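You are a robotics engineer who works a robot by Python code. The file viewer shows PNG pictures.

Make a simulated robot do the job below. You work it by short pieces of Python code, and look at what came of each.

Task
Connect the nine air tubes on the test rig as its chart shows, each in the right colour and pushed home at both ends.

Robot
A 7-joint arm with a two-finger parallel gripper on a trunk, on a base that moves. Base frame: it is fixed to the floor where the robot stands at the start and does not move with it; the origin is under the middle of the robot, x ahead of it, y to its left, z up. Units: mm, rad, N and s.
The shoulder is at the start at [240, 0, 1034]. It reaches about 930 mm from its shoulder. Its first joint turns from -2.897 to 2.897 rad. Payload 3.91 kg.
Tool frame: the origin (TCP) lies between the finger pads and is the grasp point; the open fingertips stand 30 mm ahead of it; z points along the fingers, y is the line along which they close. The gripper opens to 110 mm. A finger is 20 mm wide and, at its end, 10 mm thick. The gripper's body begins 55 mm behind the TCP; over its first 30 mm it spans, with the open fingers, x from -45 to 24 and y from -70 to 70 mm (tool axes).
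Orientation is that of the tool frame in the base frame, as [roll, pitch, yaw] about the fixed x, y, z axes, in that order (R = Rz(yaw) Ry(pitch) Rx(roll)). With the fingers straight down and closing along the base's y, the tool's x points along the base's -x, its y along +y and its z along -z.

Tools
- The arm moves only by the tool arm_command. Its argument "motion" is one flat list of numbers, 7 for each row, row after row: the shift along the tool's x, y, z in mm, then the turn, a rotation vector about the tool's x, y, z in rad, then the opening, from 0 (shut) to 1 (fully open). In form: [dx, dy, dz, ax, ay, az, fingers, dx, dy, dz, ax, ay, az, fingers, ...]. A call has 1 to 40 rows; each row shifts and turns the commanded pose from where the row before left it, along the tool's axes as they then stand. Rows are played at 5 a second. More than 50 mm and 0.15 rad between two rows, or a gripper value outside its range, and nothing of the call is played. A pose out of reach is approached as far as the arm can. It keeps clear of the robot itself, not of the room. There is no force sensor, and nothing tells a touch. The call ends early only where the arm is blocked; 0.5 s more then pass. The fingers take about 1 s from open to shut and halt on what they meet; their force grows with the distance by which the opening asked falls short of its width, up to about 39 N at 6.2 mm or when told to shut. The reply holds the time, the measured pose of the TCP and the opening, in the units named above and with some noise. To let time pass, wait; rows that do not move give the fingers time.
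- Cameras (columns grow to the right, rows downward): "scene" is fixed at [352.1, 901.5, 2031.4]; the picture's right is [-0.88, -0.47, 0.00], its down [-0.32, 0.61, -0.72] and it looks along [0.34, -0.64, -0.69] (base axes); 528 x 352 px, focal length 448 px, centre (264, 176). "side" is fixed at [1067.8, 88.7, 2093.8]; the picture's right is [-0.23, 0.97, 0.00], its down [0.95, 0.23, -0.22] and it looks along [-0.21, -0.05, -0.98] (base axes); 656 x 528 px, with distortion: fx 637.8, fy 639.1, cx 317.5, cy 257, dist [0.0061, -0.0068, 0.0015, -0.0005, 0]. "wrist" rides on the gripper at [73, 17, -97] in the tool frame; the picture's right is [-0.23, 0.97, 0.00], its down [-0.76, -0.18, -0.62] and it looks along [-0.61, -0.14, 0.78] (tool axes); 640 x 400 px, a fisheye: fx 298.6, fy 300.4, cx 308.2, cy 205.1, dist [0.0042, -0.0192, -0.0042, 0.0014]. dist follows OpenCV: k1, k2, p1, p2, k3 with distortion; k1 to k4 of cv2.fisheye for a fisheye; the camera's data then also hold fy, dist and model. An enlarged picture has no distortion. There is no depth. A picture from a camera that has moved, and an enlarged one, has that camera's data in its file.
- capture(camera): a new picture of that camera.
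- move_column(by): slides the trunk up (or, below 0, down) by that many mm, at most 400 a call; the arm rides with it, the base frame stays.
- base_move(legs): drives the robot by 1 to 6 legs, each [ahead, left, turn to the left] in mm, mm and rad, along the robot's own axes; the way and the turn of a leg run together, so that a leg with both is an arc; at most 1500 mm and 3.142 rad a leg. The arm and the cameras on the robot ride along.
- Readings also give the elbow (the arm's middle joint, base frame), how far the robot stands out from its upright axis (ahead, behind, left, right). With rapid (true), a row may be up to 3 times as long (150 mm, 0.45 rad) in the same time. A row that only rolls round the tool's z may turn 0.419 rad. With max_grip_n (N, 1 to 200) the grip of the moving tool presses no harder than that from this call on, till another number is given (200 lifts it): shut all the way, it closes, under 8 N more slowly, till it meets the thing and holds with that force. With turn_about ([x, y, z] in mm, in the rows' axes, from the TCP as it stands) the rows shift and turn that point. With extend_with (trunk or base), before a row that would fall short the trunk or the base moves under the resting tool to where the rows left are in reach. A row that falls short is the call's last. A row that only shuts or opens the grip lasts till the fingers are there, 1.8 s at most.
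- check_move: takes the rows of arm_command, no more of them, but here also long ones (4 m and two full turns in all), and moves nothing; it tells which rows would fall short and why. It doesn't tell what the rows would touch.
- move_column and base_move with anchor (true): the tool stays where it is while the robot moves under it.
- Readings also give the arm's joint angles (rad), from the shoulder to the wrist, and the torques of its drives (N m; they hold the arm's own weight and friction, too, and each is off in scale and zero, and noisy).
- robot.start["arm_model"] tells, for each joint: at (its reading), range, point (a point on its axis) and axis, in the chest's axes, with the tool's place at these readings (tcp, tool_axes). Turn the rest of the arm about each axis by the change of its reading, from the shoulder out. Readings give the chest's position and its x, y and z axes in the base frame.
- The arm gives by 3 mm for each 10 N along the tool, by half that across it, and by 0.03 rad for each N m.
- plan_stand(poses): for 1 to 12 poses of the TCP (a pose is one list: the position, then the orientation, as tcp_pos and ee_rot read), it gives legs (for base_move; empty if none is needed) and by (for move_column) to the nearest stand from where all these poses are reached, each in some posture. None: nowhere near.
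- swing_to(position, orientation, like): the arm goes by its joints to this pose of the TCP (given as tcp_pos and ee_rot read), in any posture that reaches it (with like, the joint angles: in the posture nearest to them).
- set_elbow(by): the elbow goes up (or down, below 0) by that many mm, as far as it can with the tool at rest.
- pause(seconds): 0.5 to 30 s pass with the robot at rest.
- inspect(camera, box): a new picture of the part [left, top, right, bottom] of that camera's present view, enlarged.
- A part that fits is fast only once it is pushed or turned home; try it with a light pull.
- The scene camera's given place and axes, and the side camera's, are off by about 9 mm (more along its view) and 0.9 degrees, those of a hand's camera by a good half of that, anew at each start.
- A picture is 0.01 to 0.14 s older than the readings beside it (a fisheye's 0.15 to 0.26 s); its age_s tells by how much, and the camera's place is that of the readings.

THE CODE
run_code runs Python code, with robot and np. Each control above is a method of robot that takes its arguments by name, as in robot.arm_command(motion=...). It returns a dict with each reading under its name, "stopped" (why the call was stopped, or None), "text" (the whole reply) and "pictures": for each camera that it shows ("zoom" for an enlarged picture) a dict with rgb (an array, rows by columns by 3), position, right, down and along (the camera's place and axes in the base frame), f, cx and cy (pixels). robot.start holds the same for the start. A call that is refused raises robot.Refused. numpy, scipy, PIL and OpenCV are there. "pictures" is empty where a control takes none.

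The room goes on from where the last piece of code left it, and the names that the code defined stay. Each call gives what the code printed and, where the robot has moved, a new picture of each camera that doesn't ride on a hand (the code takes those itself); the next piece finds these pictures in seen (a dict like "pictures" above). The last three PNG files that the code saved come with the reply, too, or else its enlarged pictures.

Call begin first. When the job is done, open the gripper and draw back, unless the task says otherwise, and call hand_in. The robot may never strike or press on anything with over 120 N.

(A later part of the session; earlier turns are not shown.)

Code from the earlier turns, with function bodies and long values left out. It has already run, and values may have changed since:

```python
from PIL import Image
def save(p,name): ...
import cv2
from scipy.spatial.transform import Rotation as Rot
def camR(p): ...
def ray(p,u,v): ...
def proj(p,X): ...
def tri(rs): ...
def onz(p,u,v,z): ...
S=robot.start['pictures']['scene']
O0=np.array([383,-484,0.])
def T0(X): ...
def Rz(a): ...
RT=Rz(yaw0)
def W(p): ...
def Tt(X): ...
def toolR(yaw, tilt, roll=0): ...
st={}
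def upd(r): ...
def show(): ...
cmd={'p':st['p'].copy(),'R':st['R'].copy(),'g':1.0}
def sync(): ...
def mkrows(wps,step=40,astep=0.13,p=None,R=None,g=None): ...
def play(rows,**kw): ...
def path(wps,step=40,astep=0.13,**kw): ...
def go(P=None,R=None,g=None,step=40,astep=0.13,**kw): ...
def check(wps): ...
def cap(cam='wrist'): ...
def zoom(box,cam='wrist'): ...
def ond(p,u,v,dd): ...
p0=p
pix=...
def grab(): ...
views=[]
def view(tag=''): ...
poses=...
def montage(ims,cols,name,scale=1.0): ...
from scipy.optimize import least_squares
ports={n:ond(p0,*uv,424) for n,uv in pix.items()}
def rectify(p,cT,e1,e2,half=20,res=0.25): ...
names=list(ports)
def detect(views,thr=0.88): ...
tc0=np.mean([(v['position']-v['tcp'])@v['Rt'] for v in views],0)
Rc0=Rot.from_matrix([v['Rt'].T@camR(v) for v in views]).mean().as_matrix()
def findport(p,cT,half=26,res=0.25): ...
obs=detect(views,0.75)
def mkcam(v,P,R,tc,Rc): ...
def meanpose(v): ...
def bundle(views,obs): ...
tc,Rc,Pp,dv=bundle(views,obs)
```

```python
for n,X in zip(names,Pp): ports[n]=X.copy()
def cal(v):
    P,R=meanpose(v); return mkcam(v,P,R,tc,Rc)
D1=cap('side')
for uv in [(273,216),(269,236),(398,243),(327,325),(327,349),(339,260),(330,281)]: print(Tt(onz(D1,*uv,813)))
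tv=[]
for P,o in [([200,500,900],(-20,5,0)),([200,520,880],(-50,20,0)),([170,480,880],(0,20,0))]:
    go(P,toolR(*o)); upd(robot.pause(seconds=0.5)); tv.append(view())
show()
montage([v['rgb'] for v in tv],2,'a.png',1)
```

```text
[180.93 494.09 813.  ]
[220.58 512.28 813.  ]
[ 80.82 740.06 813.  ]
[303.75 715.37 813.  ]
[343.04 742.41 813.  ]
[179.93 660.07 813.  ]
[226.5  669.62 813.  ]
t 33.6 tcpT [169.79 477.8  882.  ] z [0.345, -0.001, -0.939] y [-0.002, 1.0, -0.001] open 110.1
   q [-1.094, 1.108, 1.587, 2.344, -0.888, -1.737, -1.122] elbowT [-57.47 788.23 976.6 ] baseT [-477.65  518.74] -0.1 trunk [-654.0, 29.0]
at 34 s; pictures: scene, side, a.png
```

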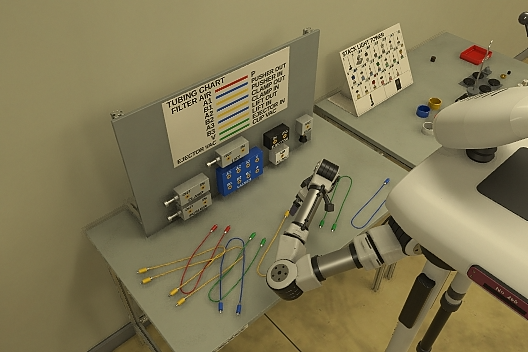

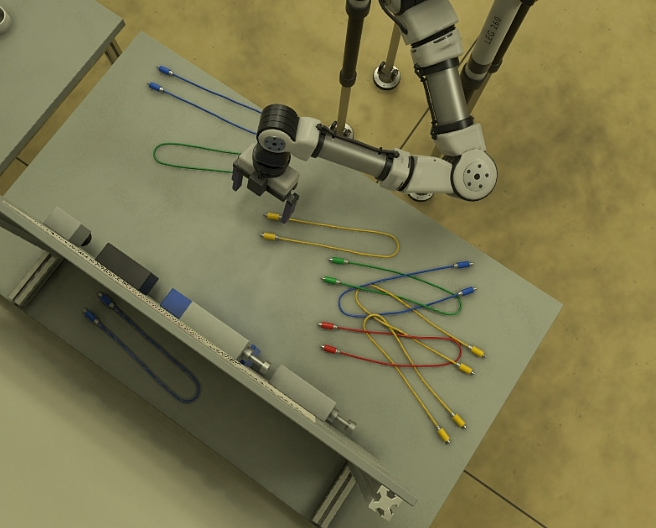

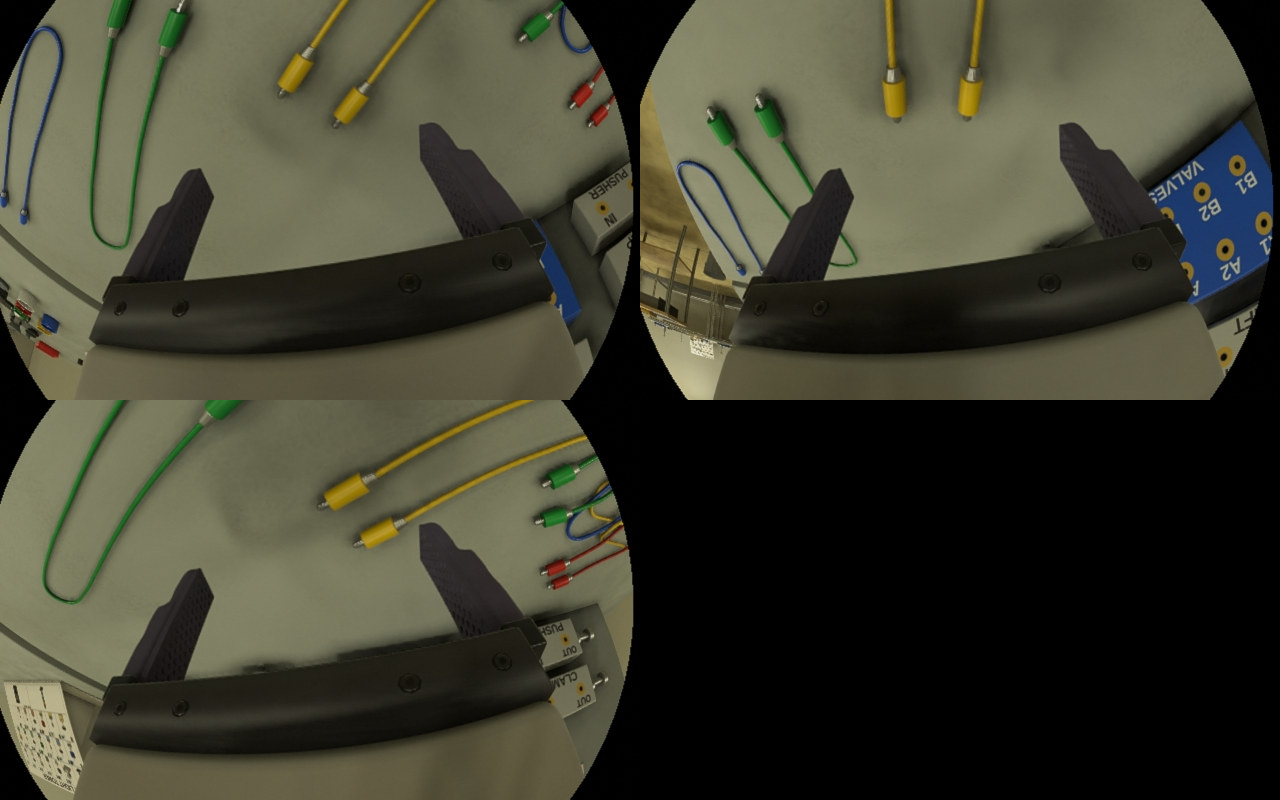

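```python
def colmask(rgb,col):
    h=cv2.cvtColor(rgb.astype(np.uint8),cv2.COLOR_RGB2HSV).astype(int); H,Sa,V=h[...,0],h[...,1],h[...,2]
    if col=='y': return (H>15)&(H<33)&(Sa>150)&(V>45)
    if col=='r': return ((H<10)|(H>170))&(Sa>140)&(V>35)
    if col=='g': return (H>45)&(H<85)&(Sa>120)&(V>20)
    if col=='b': return (H>95)&(H<125)&(Sa>100)&(V>20)
def blob(p,col,uv,k=7):
    m=colmask(p['rgb'],col).astype(np.uint8); m=cv2.morphologyEx(m,cv2.MORPH_OPEN,cv2.getStructuringElement(cv2.MORPH_ELLIPSE,(k,k)))
    n,l,s,c=cv2.connectedComponentsWithStats(m); i=1+np.argmin(np.linalg.norm(c[1:]-uv,axis=1)); return c[i]
cs=[cal(v) for v in tv]
for uvs in [[(295,73),(255,98),(345,92)],[(351,104),(330,97),(378,132)]]:
    X,e=tri([ray(c,*blob(c,'y',uv,11)) for c,uv in zip(cs,uvs)]); print(Tt(X),e)
z=zoom([305,55,415,165]); save(z,'a.png')
def zcal(z,v):
    c=cal(v); q=dict(z); 
    for k in('position','right','down','along'): q[k]=c[k]
    return q
zc=zcal(z,tv[-1])
im=rectify(zc,[200,503,808],[0,-1,0],[-1,0,0],45,0.1); Image.fromarray(im).save('b.png')
```

```text
[179.76 503.89 807.32] [0.2, 0.2, 0.2]
[219.34 522.53 807.51] [0.4, 0.2, 0.2]
at 34 s; pictures: a.png, b.png
```

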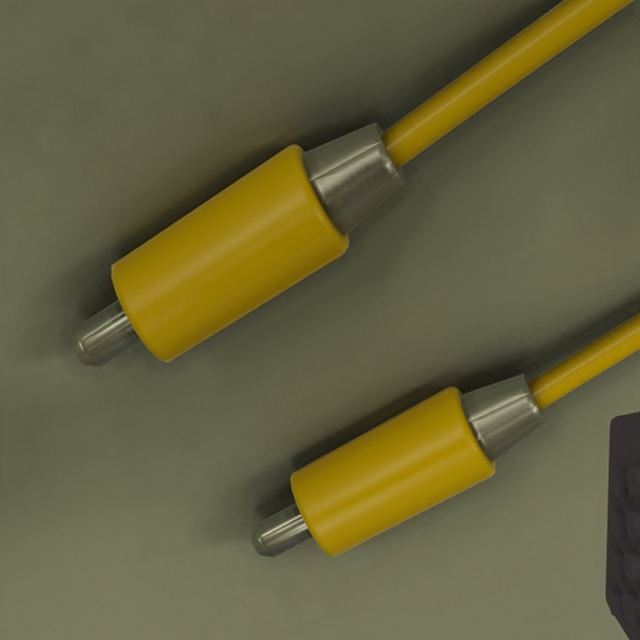

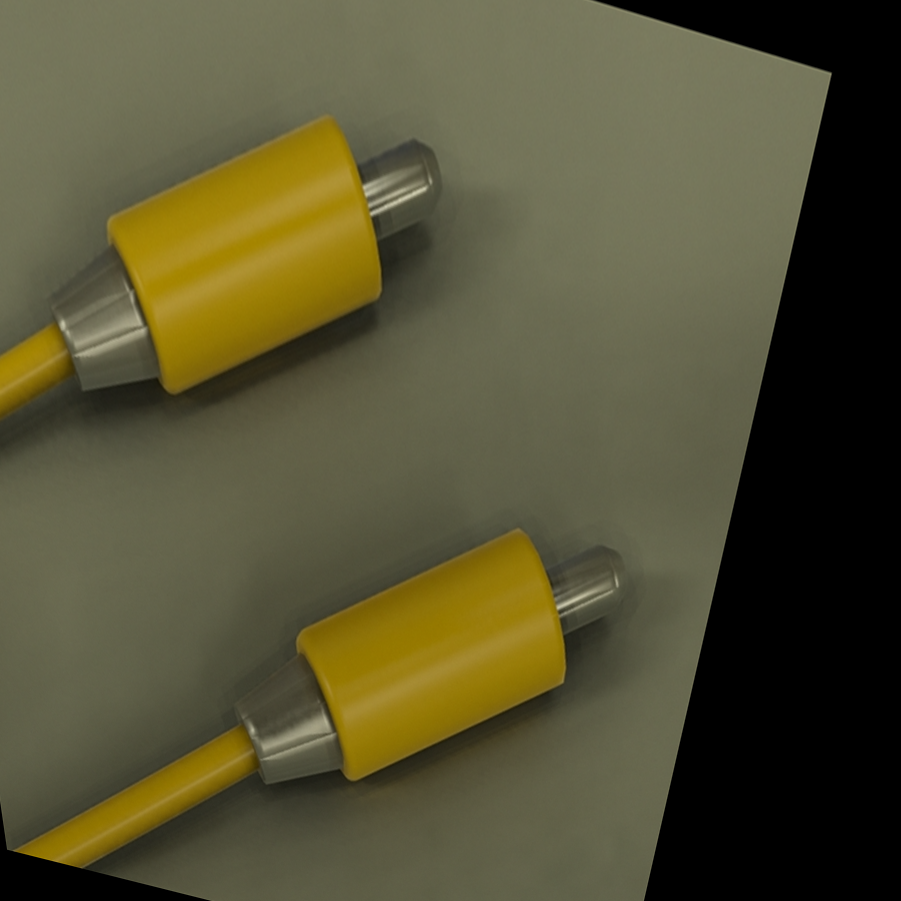

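```python
def frame(a):
    a=np.array(a,float); a/=np.linalg.norm(a); e1=np.cross([0,0,1.],a); 
    if np.linalg.norm(e1)<1e-6: e1=np.array([1.,0,0])
    e1/=np.linalg.norm(e1); return a,e1,np.cross(a,e1)
def axis(yaw,pit): return np.array([np.cos(yaw)*np.cos(pit),np.sin(yaw)*np.cos(pit),np.sin(pit)])
PH=np.linspace(0,2*np.pi,72,endpoint=False)
def rings(c,a,prof):
    a,e1,e2=frame(a)
    return np.concatenate([c+s*a+r*(np.cos(PH)[:,None]*e1+np.sin(PH)[:,None]*e2) for s,r in prof])
def sleeve(r,L,b=0.8): return [(-L/2,r-b),(-L/2+0.3*b,r-0.3*b),(-L/2+b,r),(L/2-b,r),(L/2-0.3*b,r-0.3*b),(L/2,r-b)]
from scipy.spatial import ConvexHull
def WW(X): return O0+np.atleast_2d(X)@RT.T
def sdist(uvm,pts):
    h=ConvexHull(uvm); return (pts@h.equations[:,:2].T+h.equations[:,2]).max(1)
def contour(p,col,uv,k,up=1):
    rgb=p['rgb'].astype(np.uint8)
    if up>1: rgb=cv2.resize(rgb,None,fx=up,fy=up,interpolation=cv2.INTER_CUBIC)
    m=colmask(rgb,col).astype(np.uint8); m=cv2.morphologyEx(m,cv2.MORPH_CLOSE,np.ones((3,3),np.uint8)); k=int(k*up)|1
    mo=cv2.morphologyEx(m,cv2.MORPH_OPEN,cv2.getStructuringElement(cv2.MORPH_ELLIPSE,(k,k)))
    n,l,s,c=cv2.connectedComponentsWithStats(mo); i=1+np.argmin(np.linalg.norm(c[1:]-np.array(uv)*up,axis=1))
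    mm=cv2.dilate((l==i).astype(np.uint8),cv2.getStructuringElement(cv2.MORPH_ELLIPSE,(k//2|1,k//2|1)))&m
    cn=max(cv2.findContours(mm,cv2.RETR_EXTERNAL,cv2.CHAIN_APPROX_NONE)[0],key=len)[:,0].astype(float)
    return (cn+0.5)/up-0.5
data=[(c,contour(c,'y',uv,7,3),1.0) for c,uv in zip(cs,[(295,73),(255,98),(345,92)])]+[(zc,contour(zc,'y',(230,250),31),0.3)]
def f(x):
    res=[]
    for k,(c,pts,w) in enumerate(data):
        uv=proj(c,WW(rings(x[:3],axis(x[3],x[4]),sleeve(x[5],x[6]))))+x[7+2*k:9+2*k]/w
        res+=list(sdist(uv,pts[::3])*w)
    return np.r_[res,x[7:]*3]
s=least_squares(f,np.r_[179.8,503.9,807.4,np.radians(-65),0,7,24,np.zeros(8)],loss='cauchy',f_scale=0.3)
print(s.x[:3],np.degrees(s.x[3:5]),s.x[5:])
def draw(p,c,a,im=None,r=7,L=24,off=0):
    im=np.ascontiguousarray(p['rgb'].astype(np.uint8)).copy() if im is None else im
    for prof,colr in [(sleeve(r,L),(255,0,255)),([(L/2,3),(L/2+9,3),(L/2+10,2)],(0,255,255)),([(-L/2,5.5),(-L/2-8,4)],(0,255,255))]:
        uv=proj(p,WW(rings(c,a,prof)))+off; h=uv[ConvexHull(uv).vertices]
        cv2.polylines(im,[np.round(h*16).astype(np.int32)],True,colr,1,cv2.LINE_AA,4)
    return im
Image.fromarray(draw(zc,s.x[:3],axis(*s.x[3:5]),r=s.x[5],L=s.x[6],off=s.x[-2:]/0.3)).save('a.png')
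```

```text
[179.38 504.33 807.9 ] [-65.26   0.2 ] [ 6.41 23.05  0.16  0.08 -0.04 -2.28 -0.71 -0.61  0.01 -0.02]
at 34 s; pictures: a.png
```

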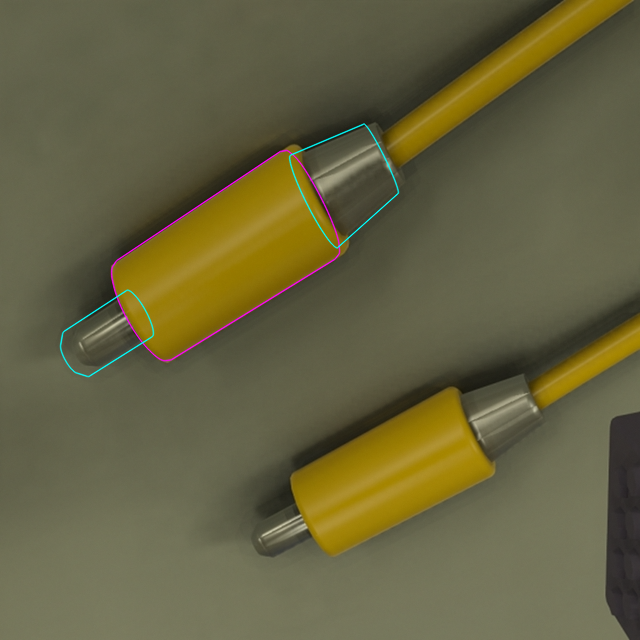

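```python
z=zoom([335,255,425,345],'side'); save(z,'a.png')
z=zoom([385,270,485,375],'side'); save(z,'b.png')
```

```text
at 34 s; pictures: a.png, b.png
```

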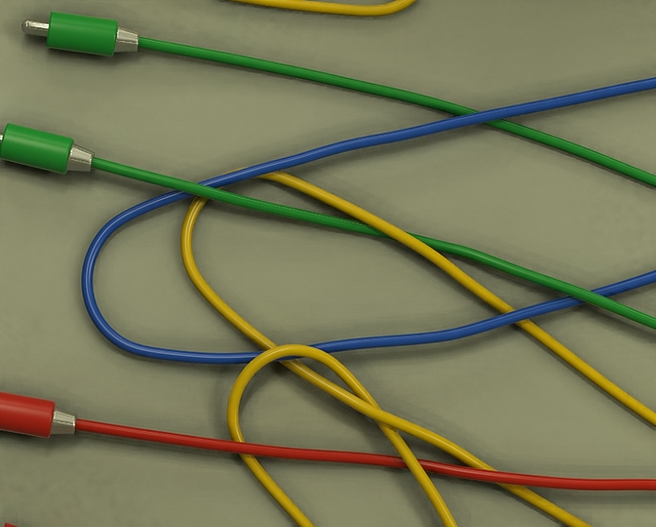

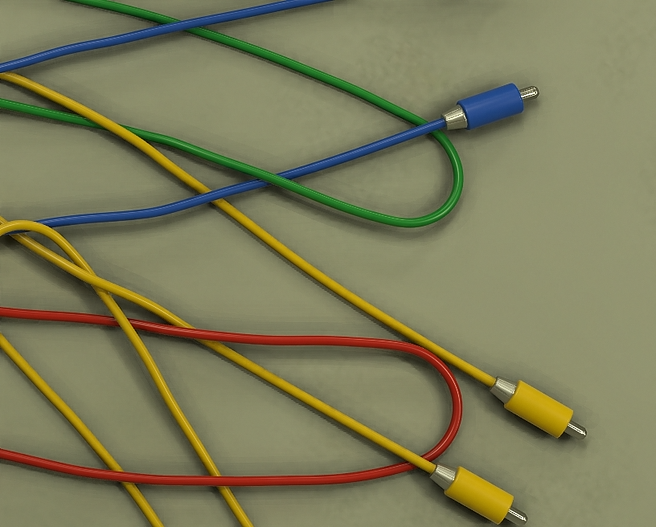

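```python
def toolcam(z):
    q=dict(z); q['position']=tc.copy(); q['right'],q['down'],q['along']=Rc.T; return q
def rect_tool(q,y,res=0.1):
    xs=np.arange(-25,25,res); zs=np.arange(40,-40,-res); A,B=np.meshgrid(xs,zs); X=np.stack([A,0*A+y,B],-1).reshape(-1,3)
    uv=proj(q,X).reshape(*A.shape,2).astype(np.float32)
    im=cv2.remap(q['rgb'].astype(np.uint8),uv[...,0],uv[...,1],cv2.INTER_CUBIC); im=(255*(im/255)**0.55).astype(np.uint8)
    for x in(-10,0,10): cv2.line(im,(int((x+25)/res),0),(int((x+25)/res),799),(255,255,0),1)
    for z_ in(30,20,10,0): cv2.line(im,(0,int((40-z_)/res)),(499,int((40-z_)/res)),(255,255,0),1)
    return im
zl=zoom([110,150,250,290]); zr=zoom([400,110,540,250])
montage([rect_tool(toolcam(zl),-55),rect_tool(toolcam(zr),55)],2,'a.png')
montage([(255*(z_['rgb']/255)**0.55) for z_ in(zl,zr)],2,'b.png')
```

```text
at 34 s; pictures: a.png, b.png
```

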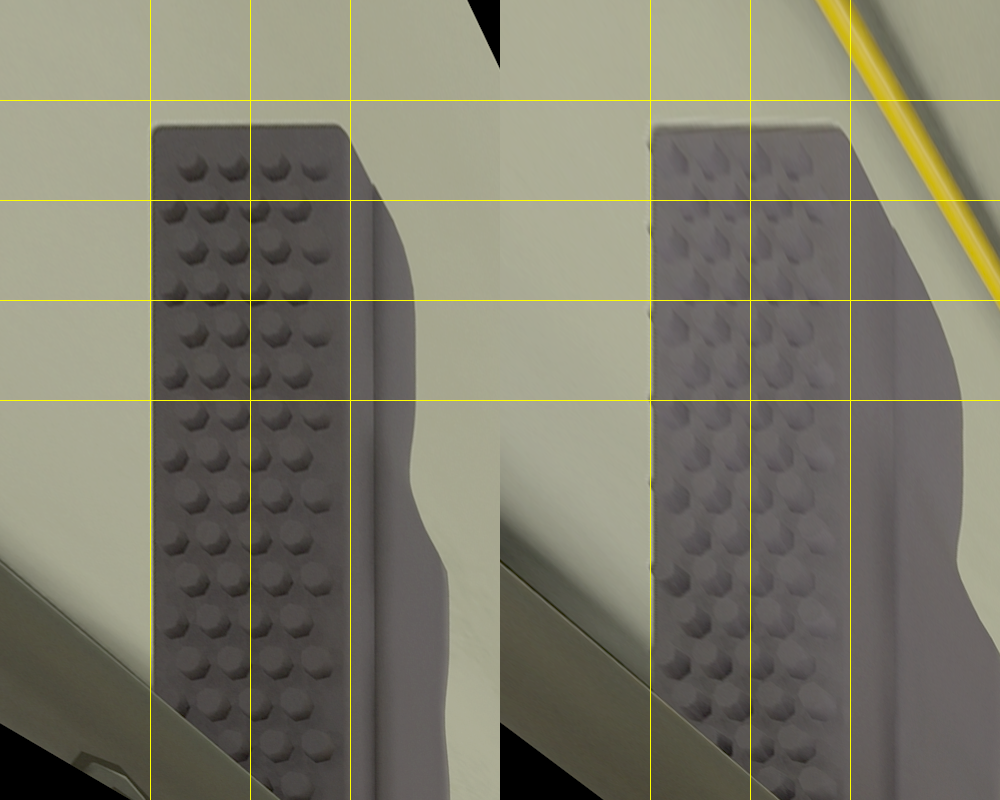

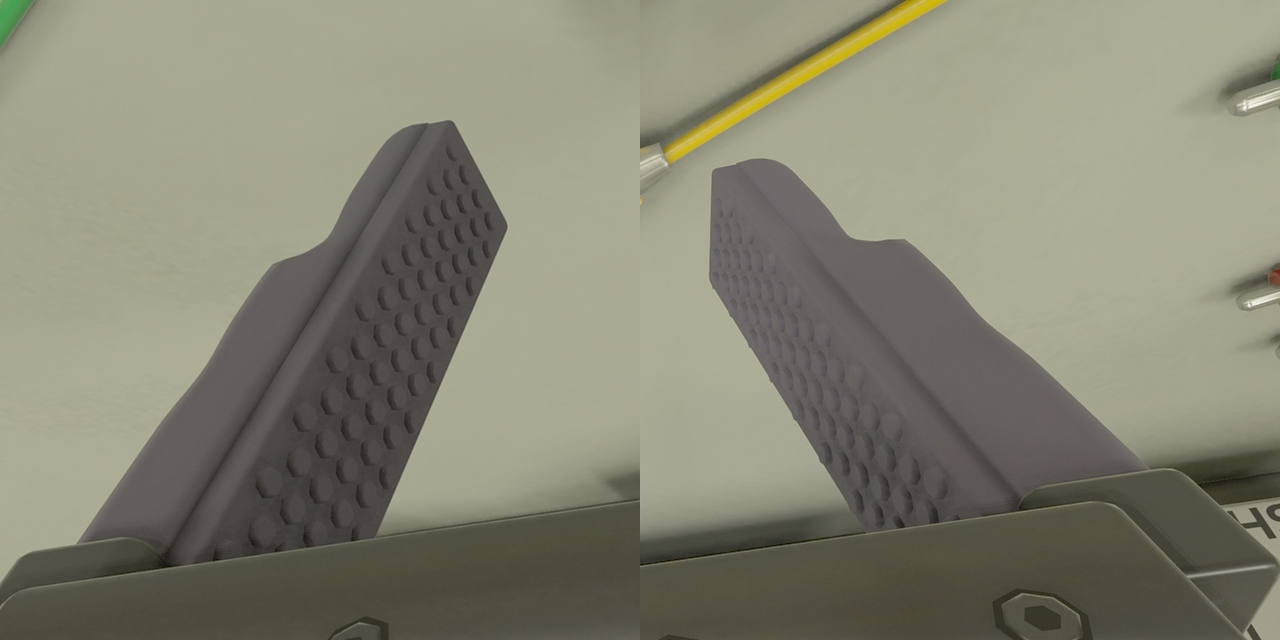

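```python
PR,PL=6.5,24.0; ZP=807.5; ZG=829.2; AHEAD=18.0
SLV=sleeve(PR,PL); NIP=[(PL/2,2.5),(PL/2+7,2.5),(PL/2+8,1.6)]; COL=[(-PL/2,5.4),(-PL/2-8,4.0)]
def draw(p,c,a,im=None,gam=0.7):
    im=np.ascontiguousarray((255*(p['rgb']/255.)**gam).astype(np.uint8)) if im is None else im
    for prof,colr in [(SLV,(255,0,255)),(NIP,(0,255,255)),(COL,(0,255,255))]:
        uv=proj(p,WW(rings(c,a,prof))); h=uv[ConvexHull(uv).vertices]
        cv2.polylines(im,[np.round(h*16).astype(np.int32)],True,colr,1,cv2.LINE_AA,4)
    return im
def pose_now():
    # best guess of the tool pose: commanded pose blended with the reading
    return 0.5*(cmd['p']+np.array([0,0,1.0]))+0.5*st['p'], Rot.from_matrix([cmd['R'],st['R']]).mean().as_matrix()
def wz(cT,half=54,PR_=None):
    P,R=pose_now() if PR_ is None else PR_
    base=mkcam(views[0],P,R,tc,Rc); u,v=proj(base,W(cT))
    u=np.clip(u,half,640-half); v=np.clip(v,half,400-half)
    z=zoom([round(u-half),round(v-half),round(u+half),round(v+half)])
    return mkcam(z,P,R,tc,Rc)
def fitplug(z,col,posefn,x0,prior,k=None):
    c,a=posefn(np.array(x0,float)); dist=np.linalg.norm(W(c)-z['position']); pxmm=z['f']/dist
    pts=contour(z,col,proj(z,W(c)),k or max(3,6.5*pxmm))
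    pts=pts[::max(1,len(pts)//250)]
    x=np.array(x0,float)
    for fs in (3.0,0.6,0.15):
        c,a=posefn(x)
        if fs<1:
            occ=sdist(proj(z,WW(rings(c,a,COL+[(-PL/2-14,2.2)]))),pts)<0.7*pxmm
            behind=(z['position']-W(c))@(RT@a)<-PL/2
            if not behind: occ[:]=False
        else: occ=np.zeros(len(pts),bool)
        def f(x):
            c,a=posefn(x); d=sdist(proj(z,WW(rings(c,a,SLV))),pts[~occ])/pxmm
            return np.r_[np.sign(d)*fs*np.sqrt(np.log1p((d/fs)**2))/0.3,(x-x0)/np.array(prior)]
        x=least_squares(f,x,x_scale=np.array(prior)).x
    c,a=posefn(x); d=sdist(proj(z,WW(rings(c,a,SLV))),pts)/pxmm
    return x,float(np.mean(np.abs(d)<0.3)),pts
def fit_table(z,col,c0,yaw,zp=None):
    zp=ZP if zp is None else zp
    fn=lambda x:(np.array([x[0],x[1],zp]),axis(np.radians(x[2]),0))
    c=np.array([c0[0],c0[1],zp]); dist=np.linalg.norm(W(c)-z['position'])
    uv=blob(z,col,proj(z,W(c)),int(6.5*z['f']/dist)|1); c=Tt(onz(z,*uv,zp))
    x,q,pts=fitplug(z,col,fn,[c[0],c[1],yaw],[10,10,20])
    return x,q,draw(z,*fn(x))
def hv(yaw): return np.array([np.cos(np.radians(yaw)),np.sin(np.radians(yaw)),0])
def gpose(x,up=0,tilt=45): return np.array([x[0],x[1],ZG+up])-AHEAD*hv(x[2])
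x=np.array([219.3,522.5,-65])
print(check([(gpose(x,60),toolR(x[2],45)),(gpose(x,0),toolR(x[2],45))]))
go(gpose(x,60),toolR(x[2],45),36/110); upd(robot.pause(seconds=0.5)); show()
z=wz([x[0],x[1],ZP]); x1,q,im=fit_table(z,'y',x[:2],x[2]); print(x1,q)
montage([im,cap()['rgb']],2,'a.png')
```

```text
every row is in reach
t 36.4 tcpT [210.59 538.93 891.1 ] z [0.303, -0.643, -0.704] y [0.904, 0.427, -0.001] open 36.3
   q [-1.461, 1.101, 1.59, 2.073, -1.581, -1.108, 0.621] elbowT [-169.81  837.53  975.8 ] baseT [-477.56  518.77] -0.1 trunk [-654.0, 29.0]
[218.42 523.58 -65.52] 0.6197478991596639
at 36 s; pictures: scene, side, a.png
```

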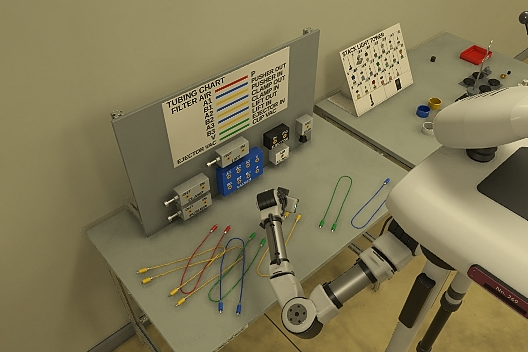

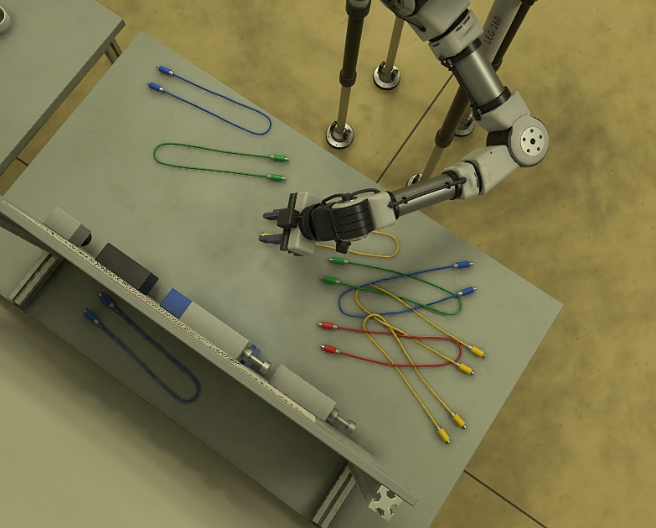

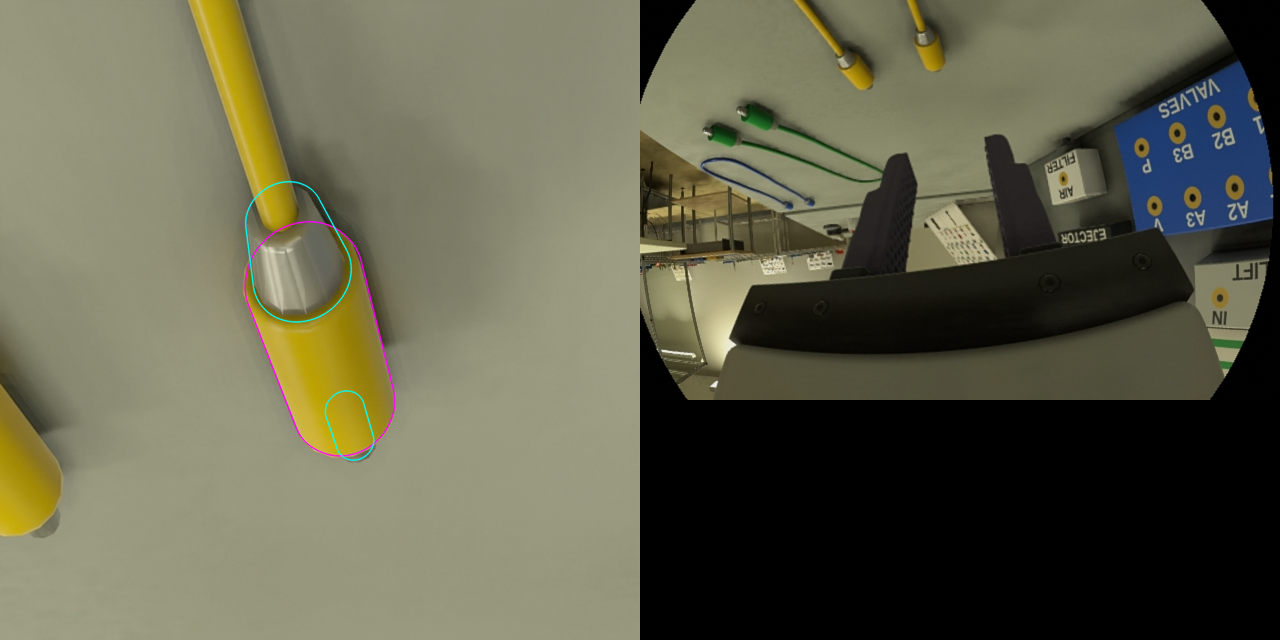

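```python
x=np.array([218.8,523.2,-65.4])
path([(gpose(x,8),toolR(x[2],45)),(gpose(x,-0.8),None,None,5)]); upd(robot.pause(seconds=0.5)); show()
z=wz([x[0],x[1],ZP]); im1=draw(z,np.array([x[0],x[1],ZP]),hv(x[2]))
go(g=0.0); upd(robot.pause(seconds=0.5)); show()
z=wz([x[0],x[1],ZP]); im2=draw(z,np.array([x[0],x[1],ZP]),hv(x[2]))
montage([im1,im2],2,'a.png')
D1=cap('side'); u,v=proj(D1,W([x[0],x[1]-10,ZP])); save(zoom([u-55,v-44,u+55,v+44],'side'),'b.png')
```

```text
t 38.1 tcpT [211.21 539.82 830.3 ] z [0.292, -0.641, -0.709] y [0.908, 0.418, -0.005] open 36.3
   q [-1.489, 1.03, 1.698, 2.002, -1.522, -1.066, 0.724] elbowT [-180.04  821.56  955.1 ] baseT [-477.65  518.74] -0.1 trunk [-654.0, 29.0]
t 39.5 tcpT [211.21 539.82 830.3 ] z [0.292, -0.641, -0.709] y [0.908, 0.418, -0.005] open 11.3
   q [-1.489, 1.03, 1.698, 2.002, -1.522, -1.066, 0.724] elbowT [-180.04  821.56  955.1 ] baseT [-477.56  518.77] -0.1 trunk [-654.0, 29.0]
at 40 s; pictures: scene, side, a.png, b.png
```

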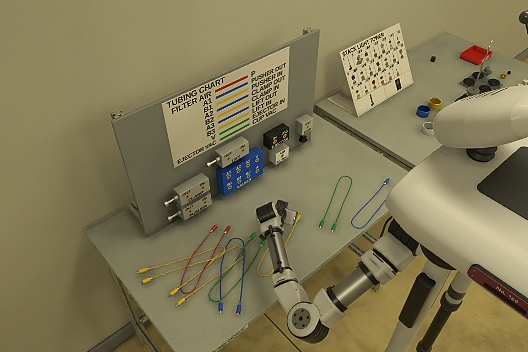

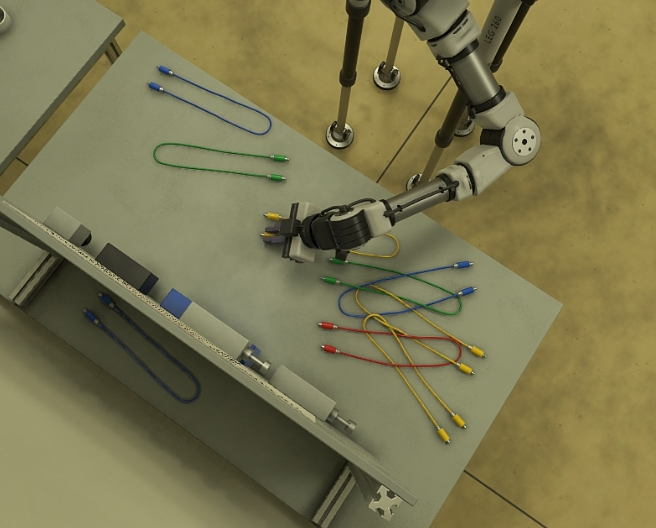

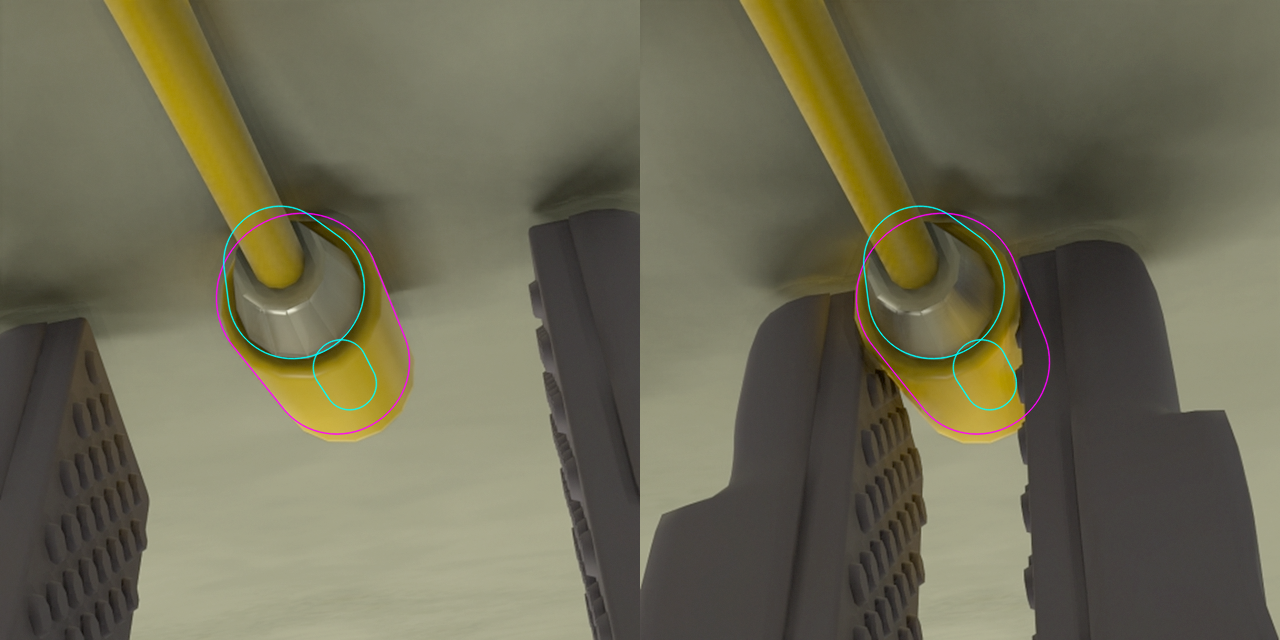

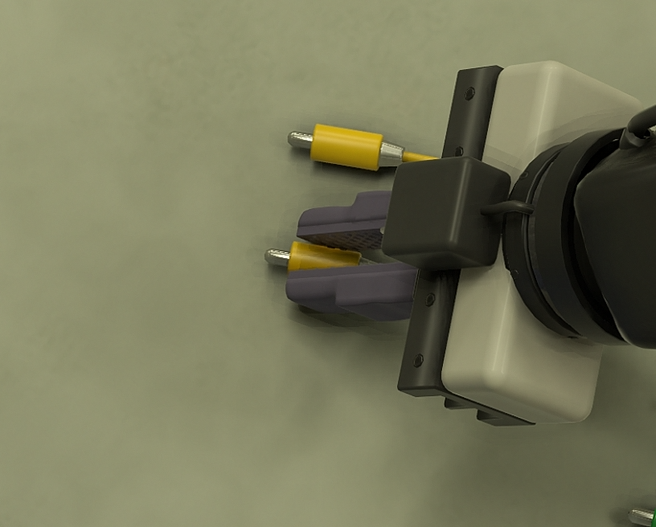

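```python
RIGYAW=np.degrees(np.arctan(0.003))
R45=toolR(RIGYAW,45)
# plug centre in tool frame (nominal)
c_nom=np.array([(21.7-AHEAD)*0.7071,0,(21.7+AHEAD)*0.7071]); print(c_nom)
def tcp_for(port,gap,ch=None,R=None):
    # gap: distance from nipple tip to the port face (negative = inside)
    ch=c_nom if ch is None else ch; R=R45 if R is None else R
    return ports[port]-hv(RIGYAW)*(gap+20)-RT.T@R@ch
path([(gpose(x,50),None,None,15),(tcp_for('B1',70)+[0,0,10],R45,None,25),(tcp_for('B1',20),None,None,15)]); upd(robot.pause(seconds=0.7)); show()
v=view(); 
P,R=pose_now(); cT=Tt(P+R@c_nom); z=wz(cT); im=draw(z,cT,hv(0))
montage([im,v['rgb']],2,'a.png')
def sidez(cT,h=55):
    u,v=proj(D1,W(np.array(cT)+[0,-10,0])); return zoom([u-h,v-0.8*h,u+h,v+0.8*h],'side')
def scenez(cT,h=44):
    u,v=proj(S,W(cT)); return zoom([u-h,v-h*2/3,u+h,v+h*2/3],'scene')
montage([sidez(cT)['rgb'],scenez(cT)['rgb']],2,'b.png')
```

```text
[ 2.62  0.   28.07]
t 44.1 tcpT [363.41 621.19 878.8 ] z [0.709, 0.0, -0.705] y [-0.001, 1.0, -0.001] open 11.3
   q [-1.196, 0.997, 1.454, 1.89, -0.606, -1.176, -0.62] elbowT [-94.68 791.85 945.  ] baseT [-477.56  518.77] -0.1 trunk [-654.0, 29.0]
at 44 s; pictures: scene, side, a.png, b.png
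```

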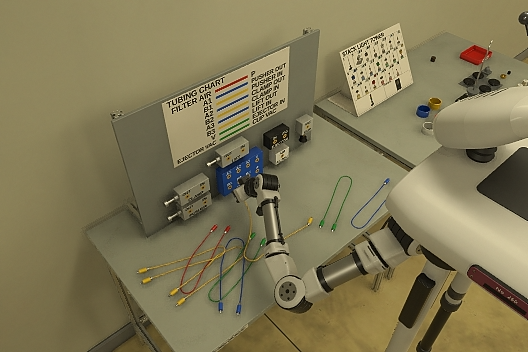

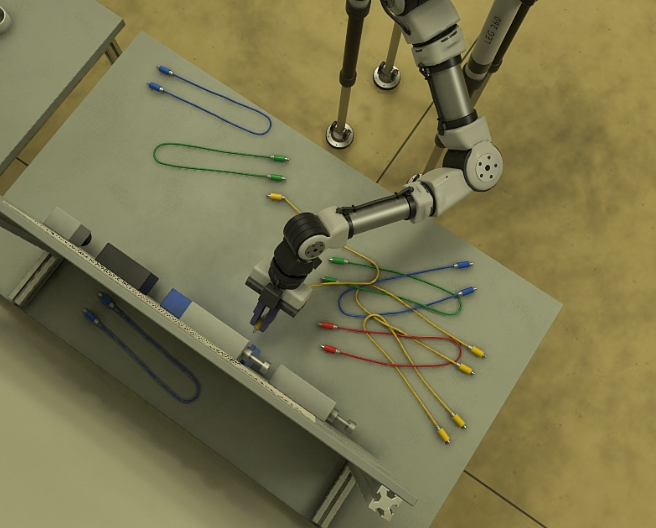

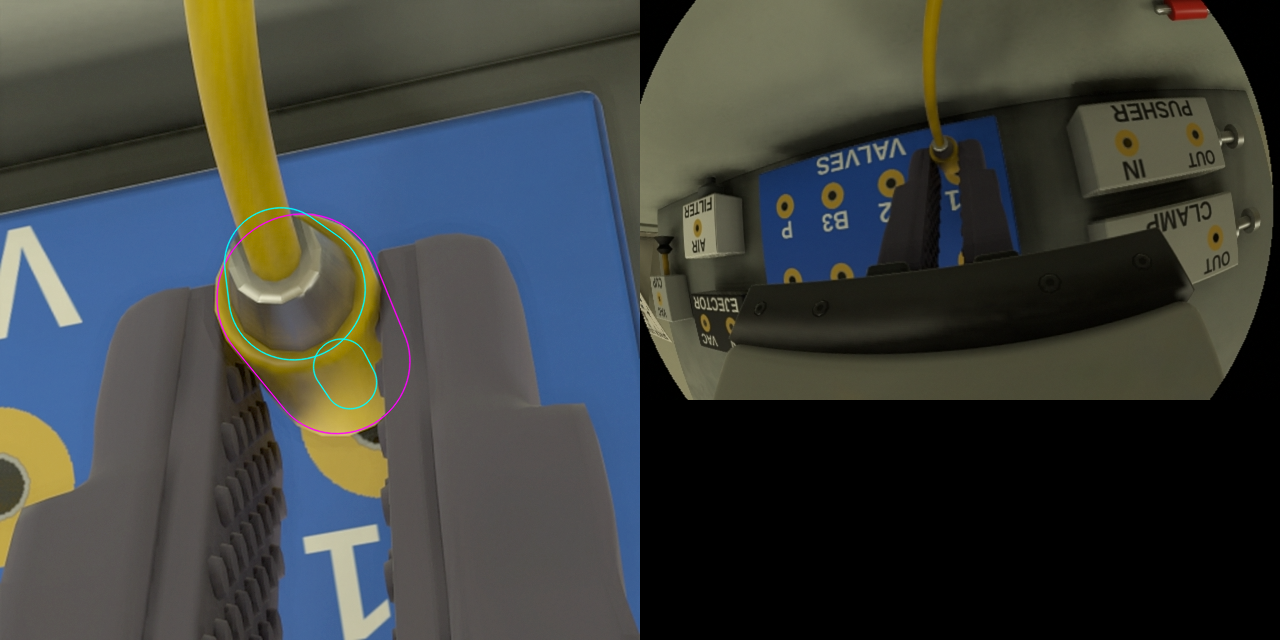

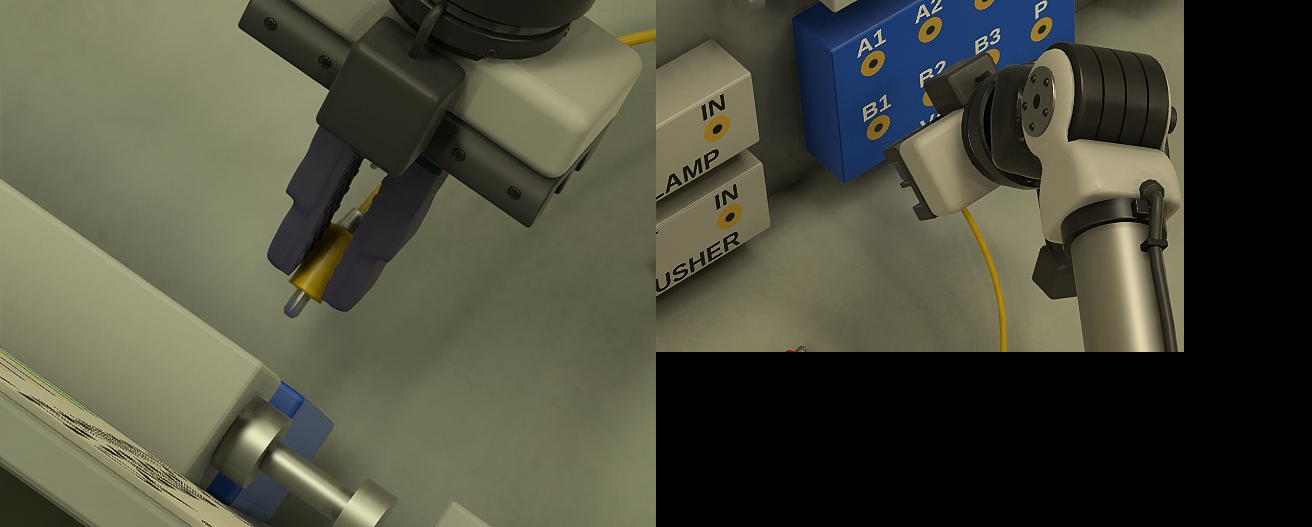

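```python
def locate(v=None,verbose=True):
    v=view() if v is None else v
    P,R=pose_now(); c=mkcam(v,P,R,tc,Rc); ob=[]
    for n in names:
        if n in used: continue
        uv=proj(c,W(ports[n]))
        if not(10<uv[0]<630 and 10<uv[1]<290): continue
        o,d=ray(c,*uv)
        if (d@RT)[0]<0.5: continue
        X,s=findport(c,ports[n],half=17)
        if s>0.8: ob.append((n,proj(c,W(X))))
    if len(ob)<2: print('few ports',[o[0] for o in ob]); 
    if not ob: return P,R
    def f(x):
        c=mkcam(v,P+x[:3],R@Rot.from_rotvec(x[3:]).as_matrix(),tc,Rc)
        uv=np.atleast_2d(proj(c,[W(ports[n]) for n,_ in ob]))
        return np.r_[((uv-np.array([o[1] for o in ob]))/0.12).ravel(),x[:3]/1.5,x[3:]/0.005]
    s=least_squares(f,np.zeros(6),loss='soft_l1',x_scale=[1,1,1,.005,.005,.005])
    P2,R2=P+s.x[:3],R@Rot.from_rotvec(s.x[3:]).as_matrix()
    if verbose: print('  ports',[o[0] for o in ob],'res px',round(float(np.abs(s.fun[:-6]).max()*0.12),2),'true-cmd',(P2-cmd['p'])@RT,np.degrees(Rot.from_matrix(R2@cmd['R'].T).as_rotvec())@RT)
    return P2,R2
used=set()
a_nom=np.array([-0.7071,0,0.7071])
def tiperr(port,ch,ah,PR_):
    P,R=PR_; tip=Tt(P+R@(ch+20*ah)); return tip-ports[port]
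ch,ah=c_nom.copy(),a_nom.copy()
L=locate(); e=tiperr('B1',ch,ah,L); print(e)
go(Tt(cmd['p'])-e+[-3,0,0],step=6); upd(robot.pause(seconds=0.5))
L=locate(); e=tiperr('B1',ch,ah,L); print(e)
def look(ch,ah,L,name='a.png',extra=[]):
    cT=Tt(L[0]+L[1]@ch); z=wz(cT,PR_=L); im=draw(z,cT,RT.T@L[1]@ah)
    montage(extra+[im,sidez(cT)['rgb']],2,name)
look(ch,ah,L)
```

```text
ports ['P', 'B3', 'AIR', 'PIN', 'POUT', 'COUT'] res px 0.05 true-cmd [ 0.33 -0.21  1.6 ] [-0.07 -0.11 -0.11]
[-19.63  -0.36   1.68]
  ports ['P', 'B3', 'B2', 'AIR', 'PIN', 'POUT', 'COUT'] res px 0.05 true-cmd [ 0.52 -0.44  1.33] [-0.06 -0.13 -0.09]
[-2.81 -0.22 -0.26]
at 46 s; pictures: scene, side, a.png
```

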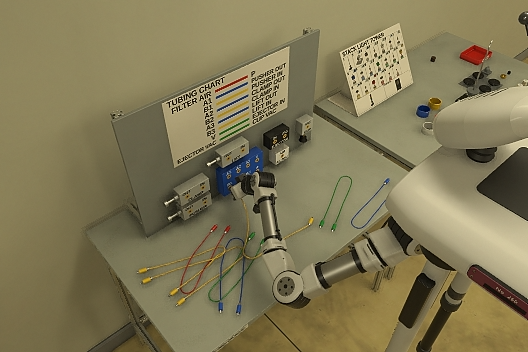

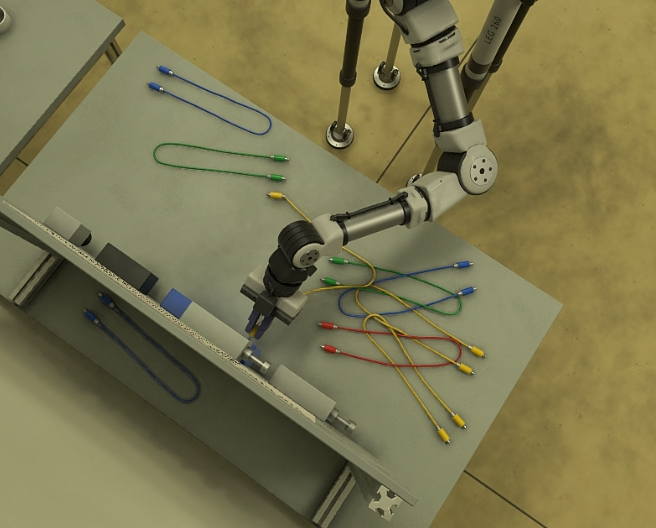

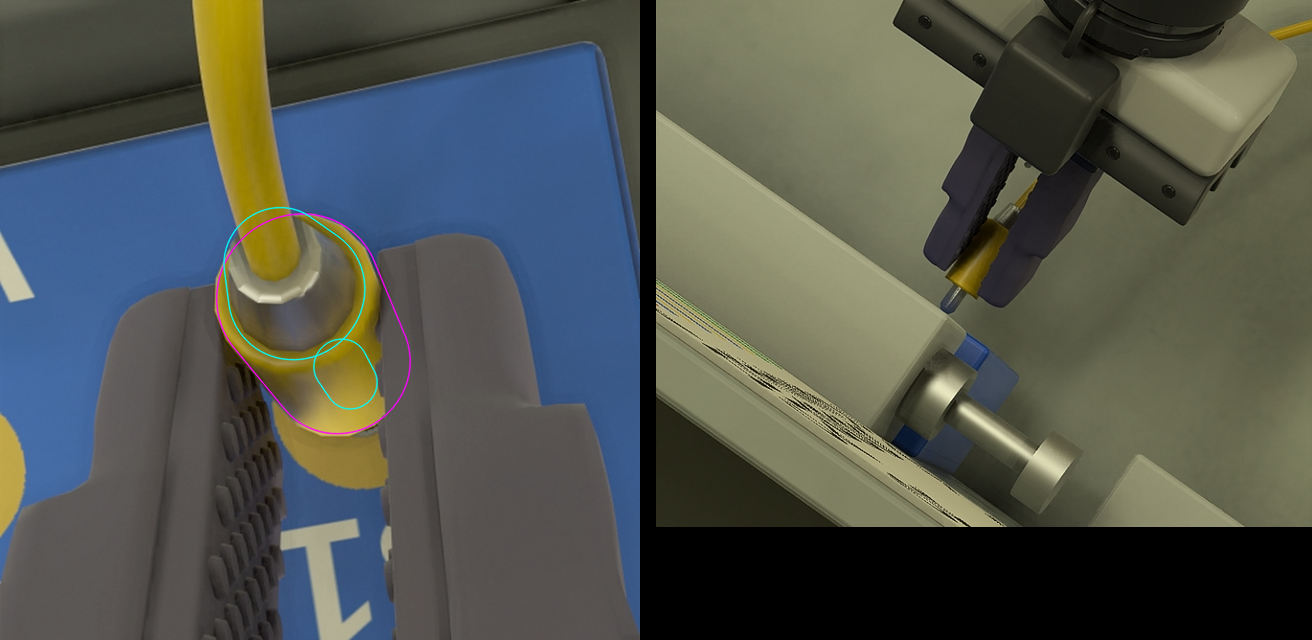

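```python
ims=[]
go(Tt(cmd['p'])+[0,0.2,0.2]); 
for stp in [4,3,3,2]:
    go(Tt(cmd['p'])+stp*hv(RIGYAW),step=2); upd(robot.pause(seconds=0.5))
    L=locate(); e=tiperr('B1',ch,ah,L); print(stp,e,st['r']['opening'],st['r']['joint torques'])
    cT=Tt(L[0]+L[1]@ch); z=wz(cT,PR_=L); ims.append(cv2.resize(draw(z,cT,RT.T@L[1]@ah),(400,400))); ims.append(sidez(cT,h=40)['rgb'][64:464,128:528])
montage(ims,4,'a.png')
```

```text
ports ['P', 'B3', 'B2', 'PIN', 'POUT', 'COUT'] res px 0.03 true-cmd [-0.63 -0.04  1.54] [-0.   -0.01  0.04]
4 [-0.    0.5   0.07] 11.3 [0.71, 22.31, -10.98, 5.52, 0.24, 1.06, 0.3]
  ports ['P', 'B3', 'B2', 'PIN', 'POUT', 'COUT'] res px 0.05 true-cmd [-1.61 -0.05  1.57] [0.02 0.04 0.04]
3 [2.   0.51 0.07] 11.3 [1.46, 22.2, -11.18, 5.13, 0.34, 1.36, 0.3]
  ports ['P', 'B3', 'B2', 'PIN', 'POUT', 'COUT'] res px 0.06 true-cmd [-3.03 -0.08  1.69] [0.   0.21 0.07]
3 [3.52 0.5  0.08] 11.3 [1.86, 22.75, -11.66, 4.5, 0.55, 1.75, 0.33]
pose error [-5.57  1.36  0.49] 0.008
  ports ['P', 'B3', 'B2', 'PIN', 'POUT', 'COUT'] res px 0.05 true-cmd [-4.07 -0.06  1.8 ] [-0.02  0.37  0.05]
2 [4.41 0.51 0.08] 11.3 [2.49, 23.37, -12.18, 4.5, 0.78, 2.09, 0.3]
at 51 s; pictures: scene, side, a.png
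```

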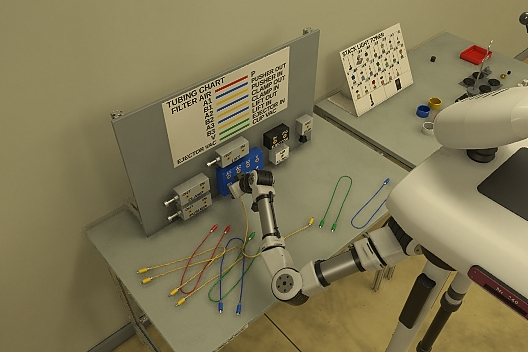

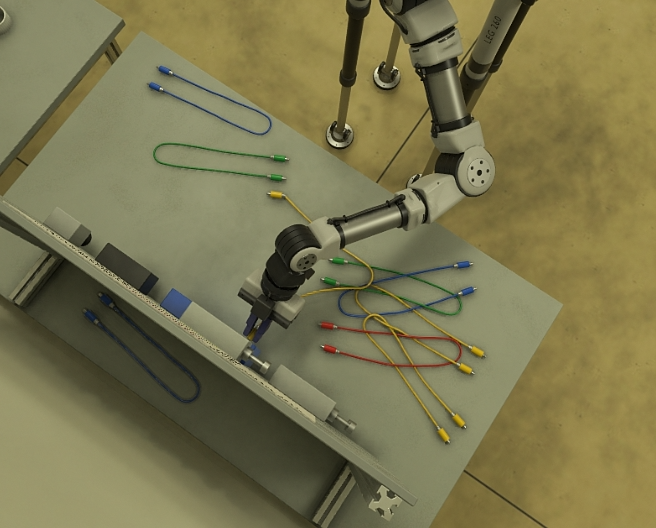

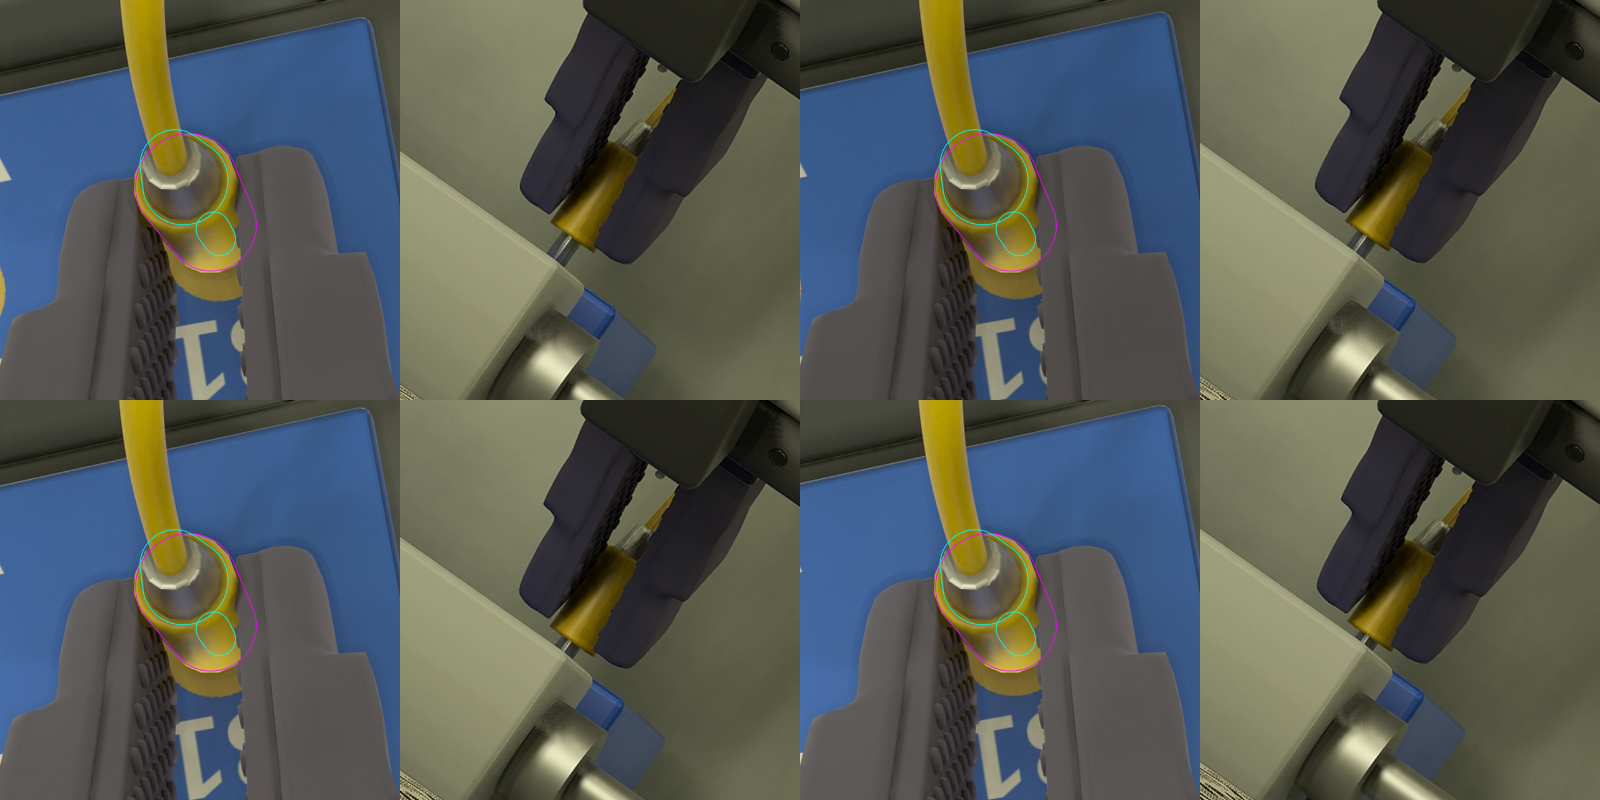

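```python
ims=[]
for stp in [2,2,2,2]:
    go(Tt(cmd['p'])+stp*hv(RIGYAW),step=2); upd(robot.pause(seconds=0.5))
    L=locate(); e=tiperr('B1',ch,ah,L); print(stp,e,st['r']['opening'],st['r']['joint torques'])
    cT=Tt(L[0]+L[1]@ch); z=wz(cT,PR_=L); ims.append(cv2.resize(draw(z,cT,RT.T@L[1]@ah),(400,400))); ims.append(sidez(cT,h=40)['rgb'][64:464,128:528])
    if e[0]>8.3: break
montage(ims,4,'a.png')
```

```text
ports ['P', 'B3', 'B2', 'PIN', 'POUT', 'COUT'] res px 0.05 true-cmd [-3.01 -0.05  1.76] [-0.01  0.3   0.02]
2 [7.5  0.5  0.09] 11.3 [2.13, 22.83, -12.0, 4.49, 0.64, 1.83, 0.29]
pose error [-3.98  1.04  1.79] 0.006
  ports ['P', 'B3', 'B2', 'PIN', 'POUT', 'COUT'] res px 0.05 true-cmd [-3.8  -0.07  1.77] [-0.02  0.31  0.03]
2 [8.71 0.5  0.09] 11.3 [2.3, 23.34, -11.74, 4.42, 0.66, 1.93, 0.29]
at 53 s; pictures: scene, side, a.png
```

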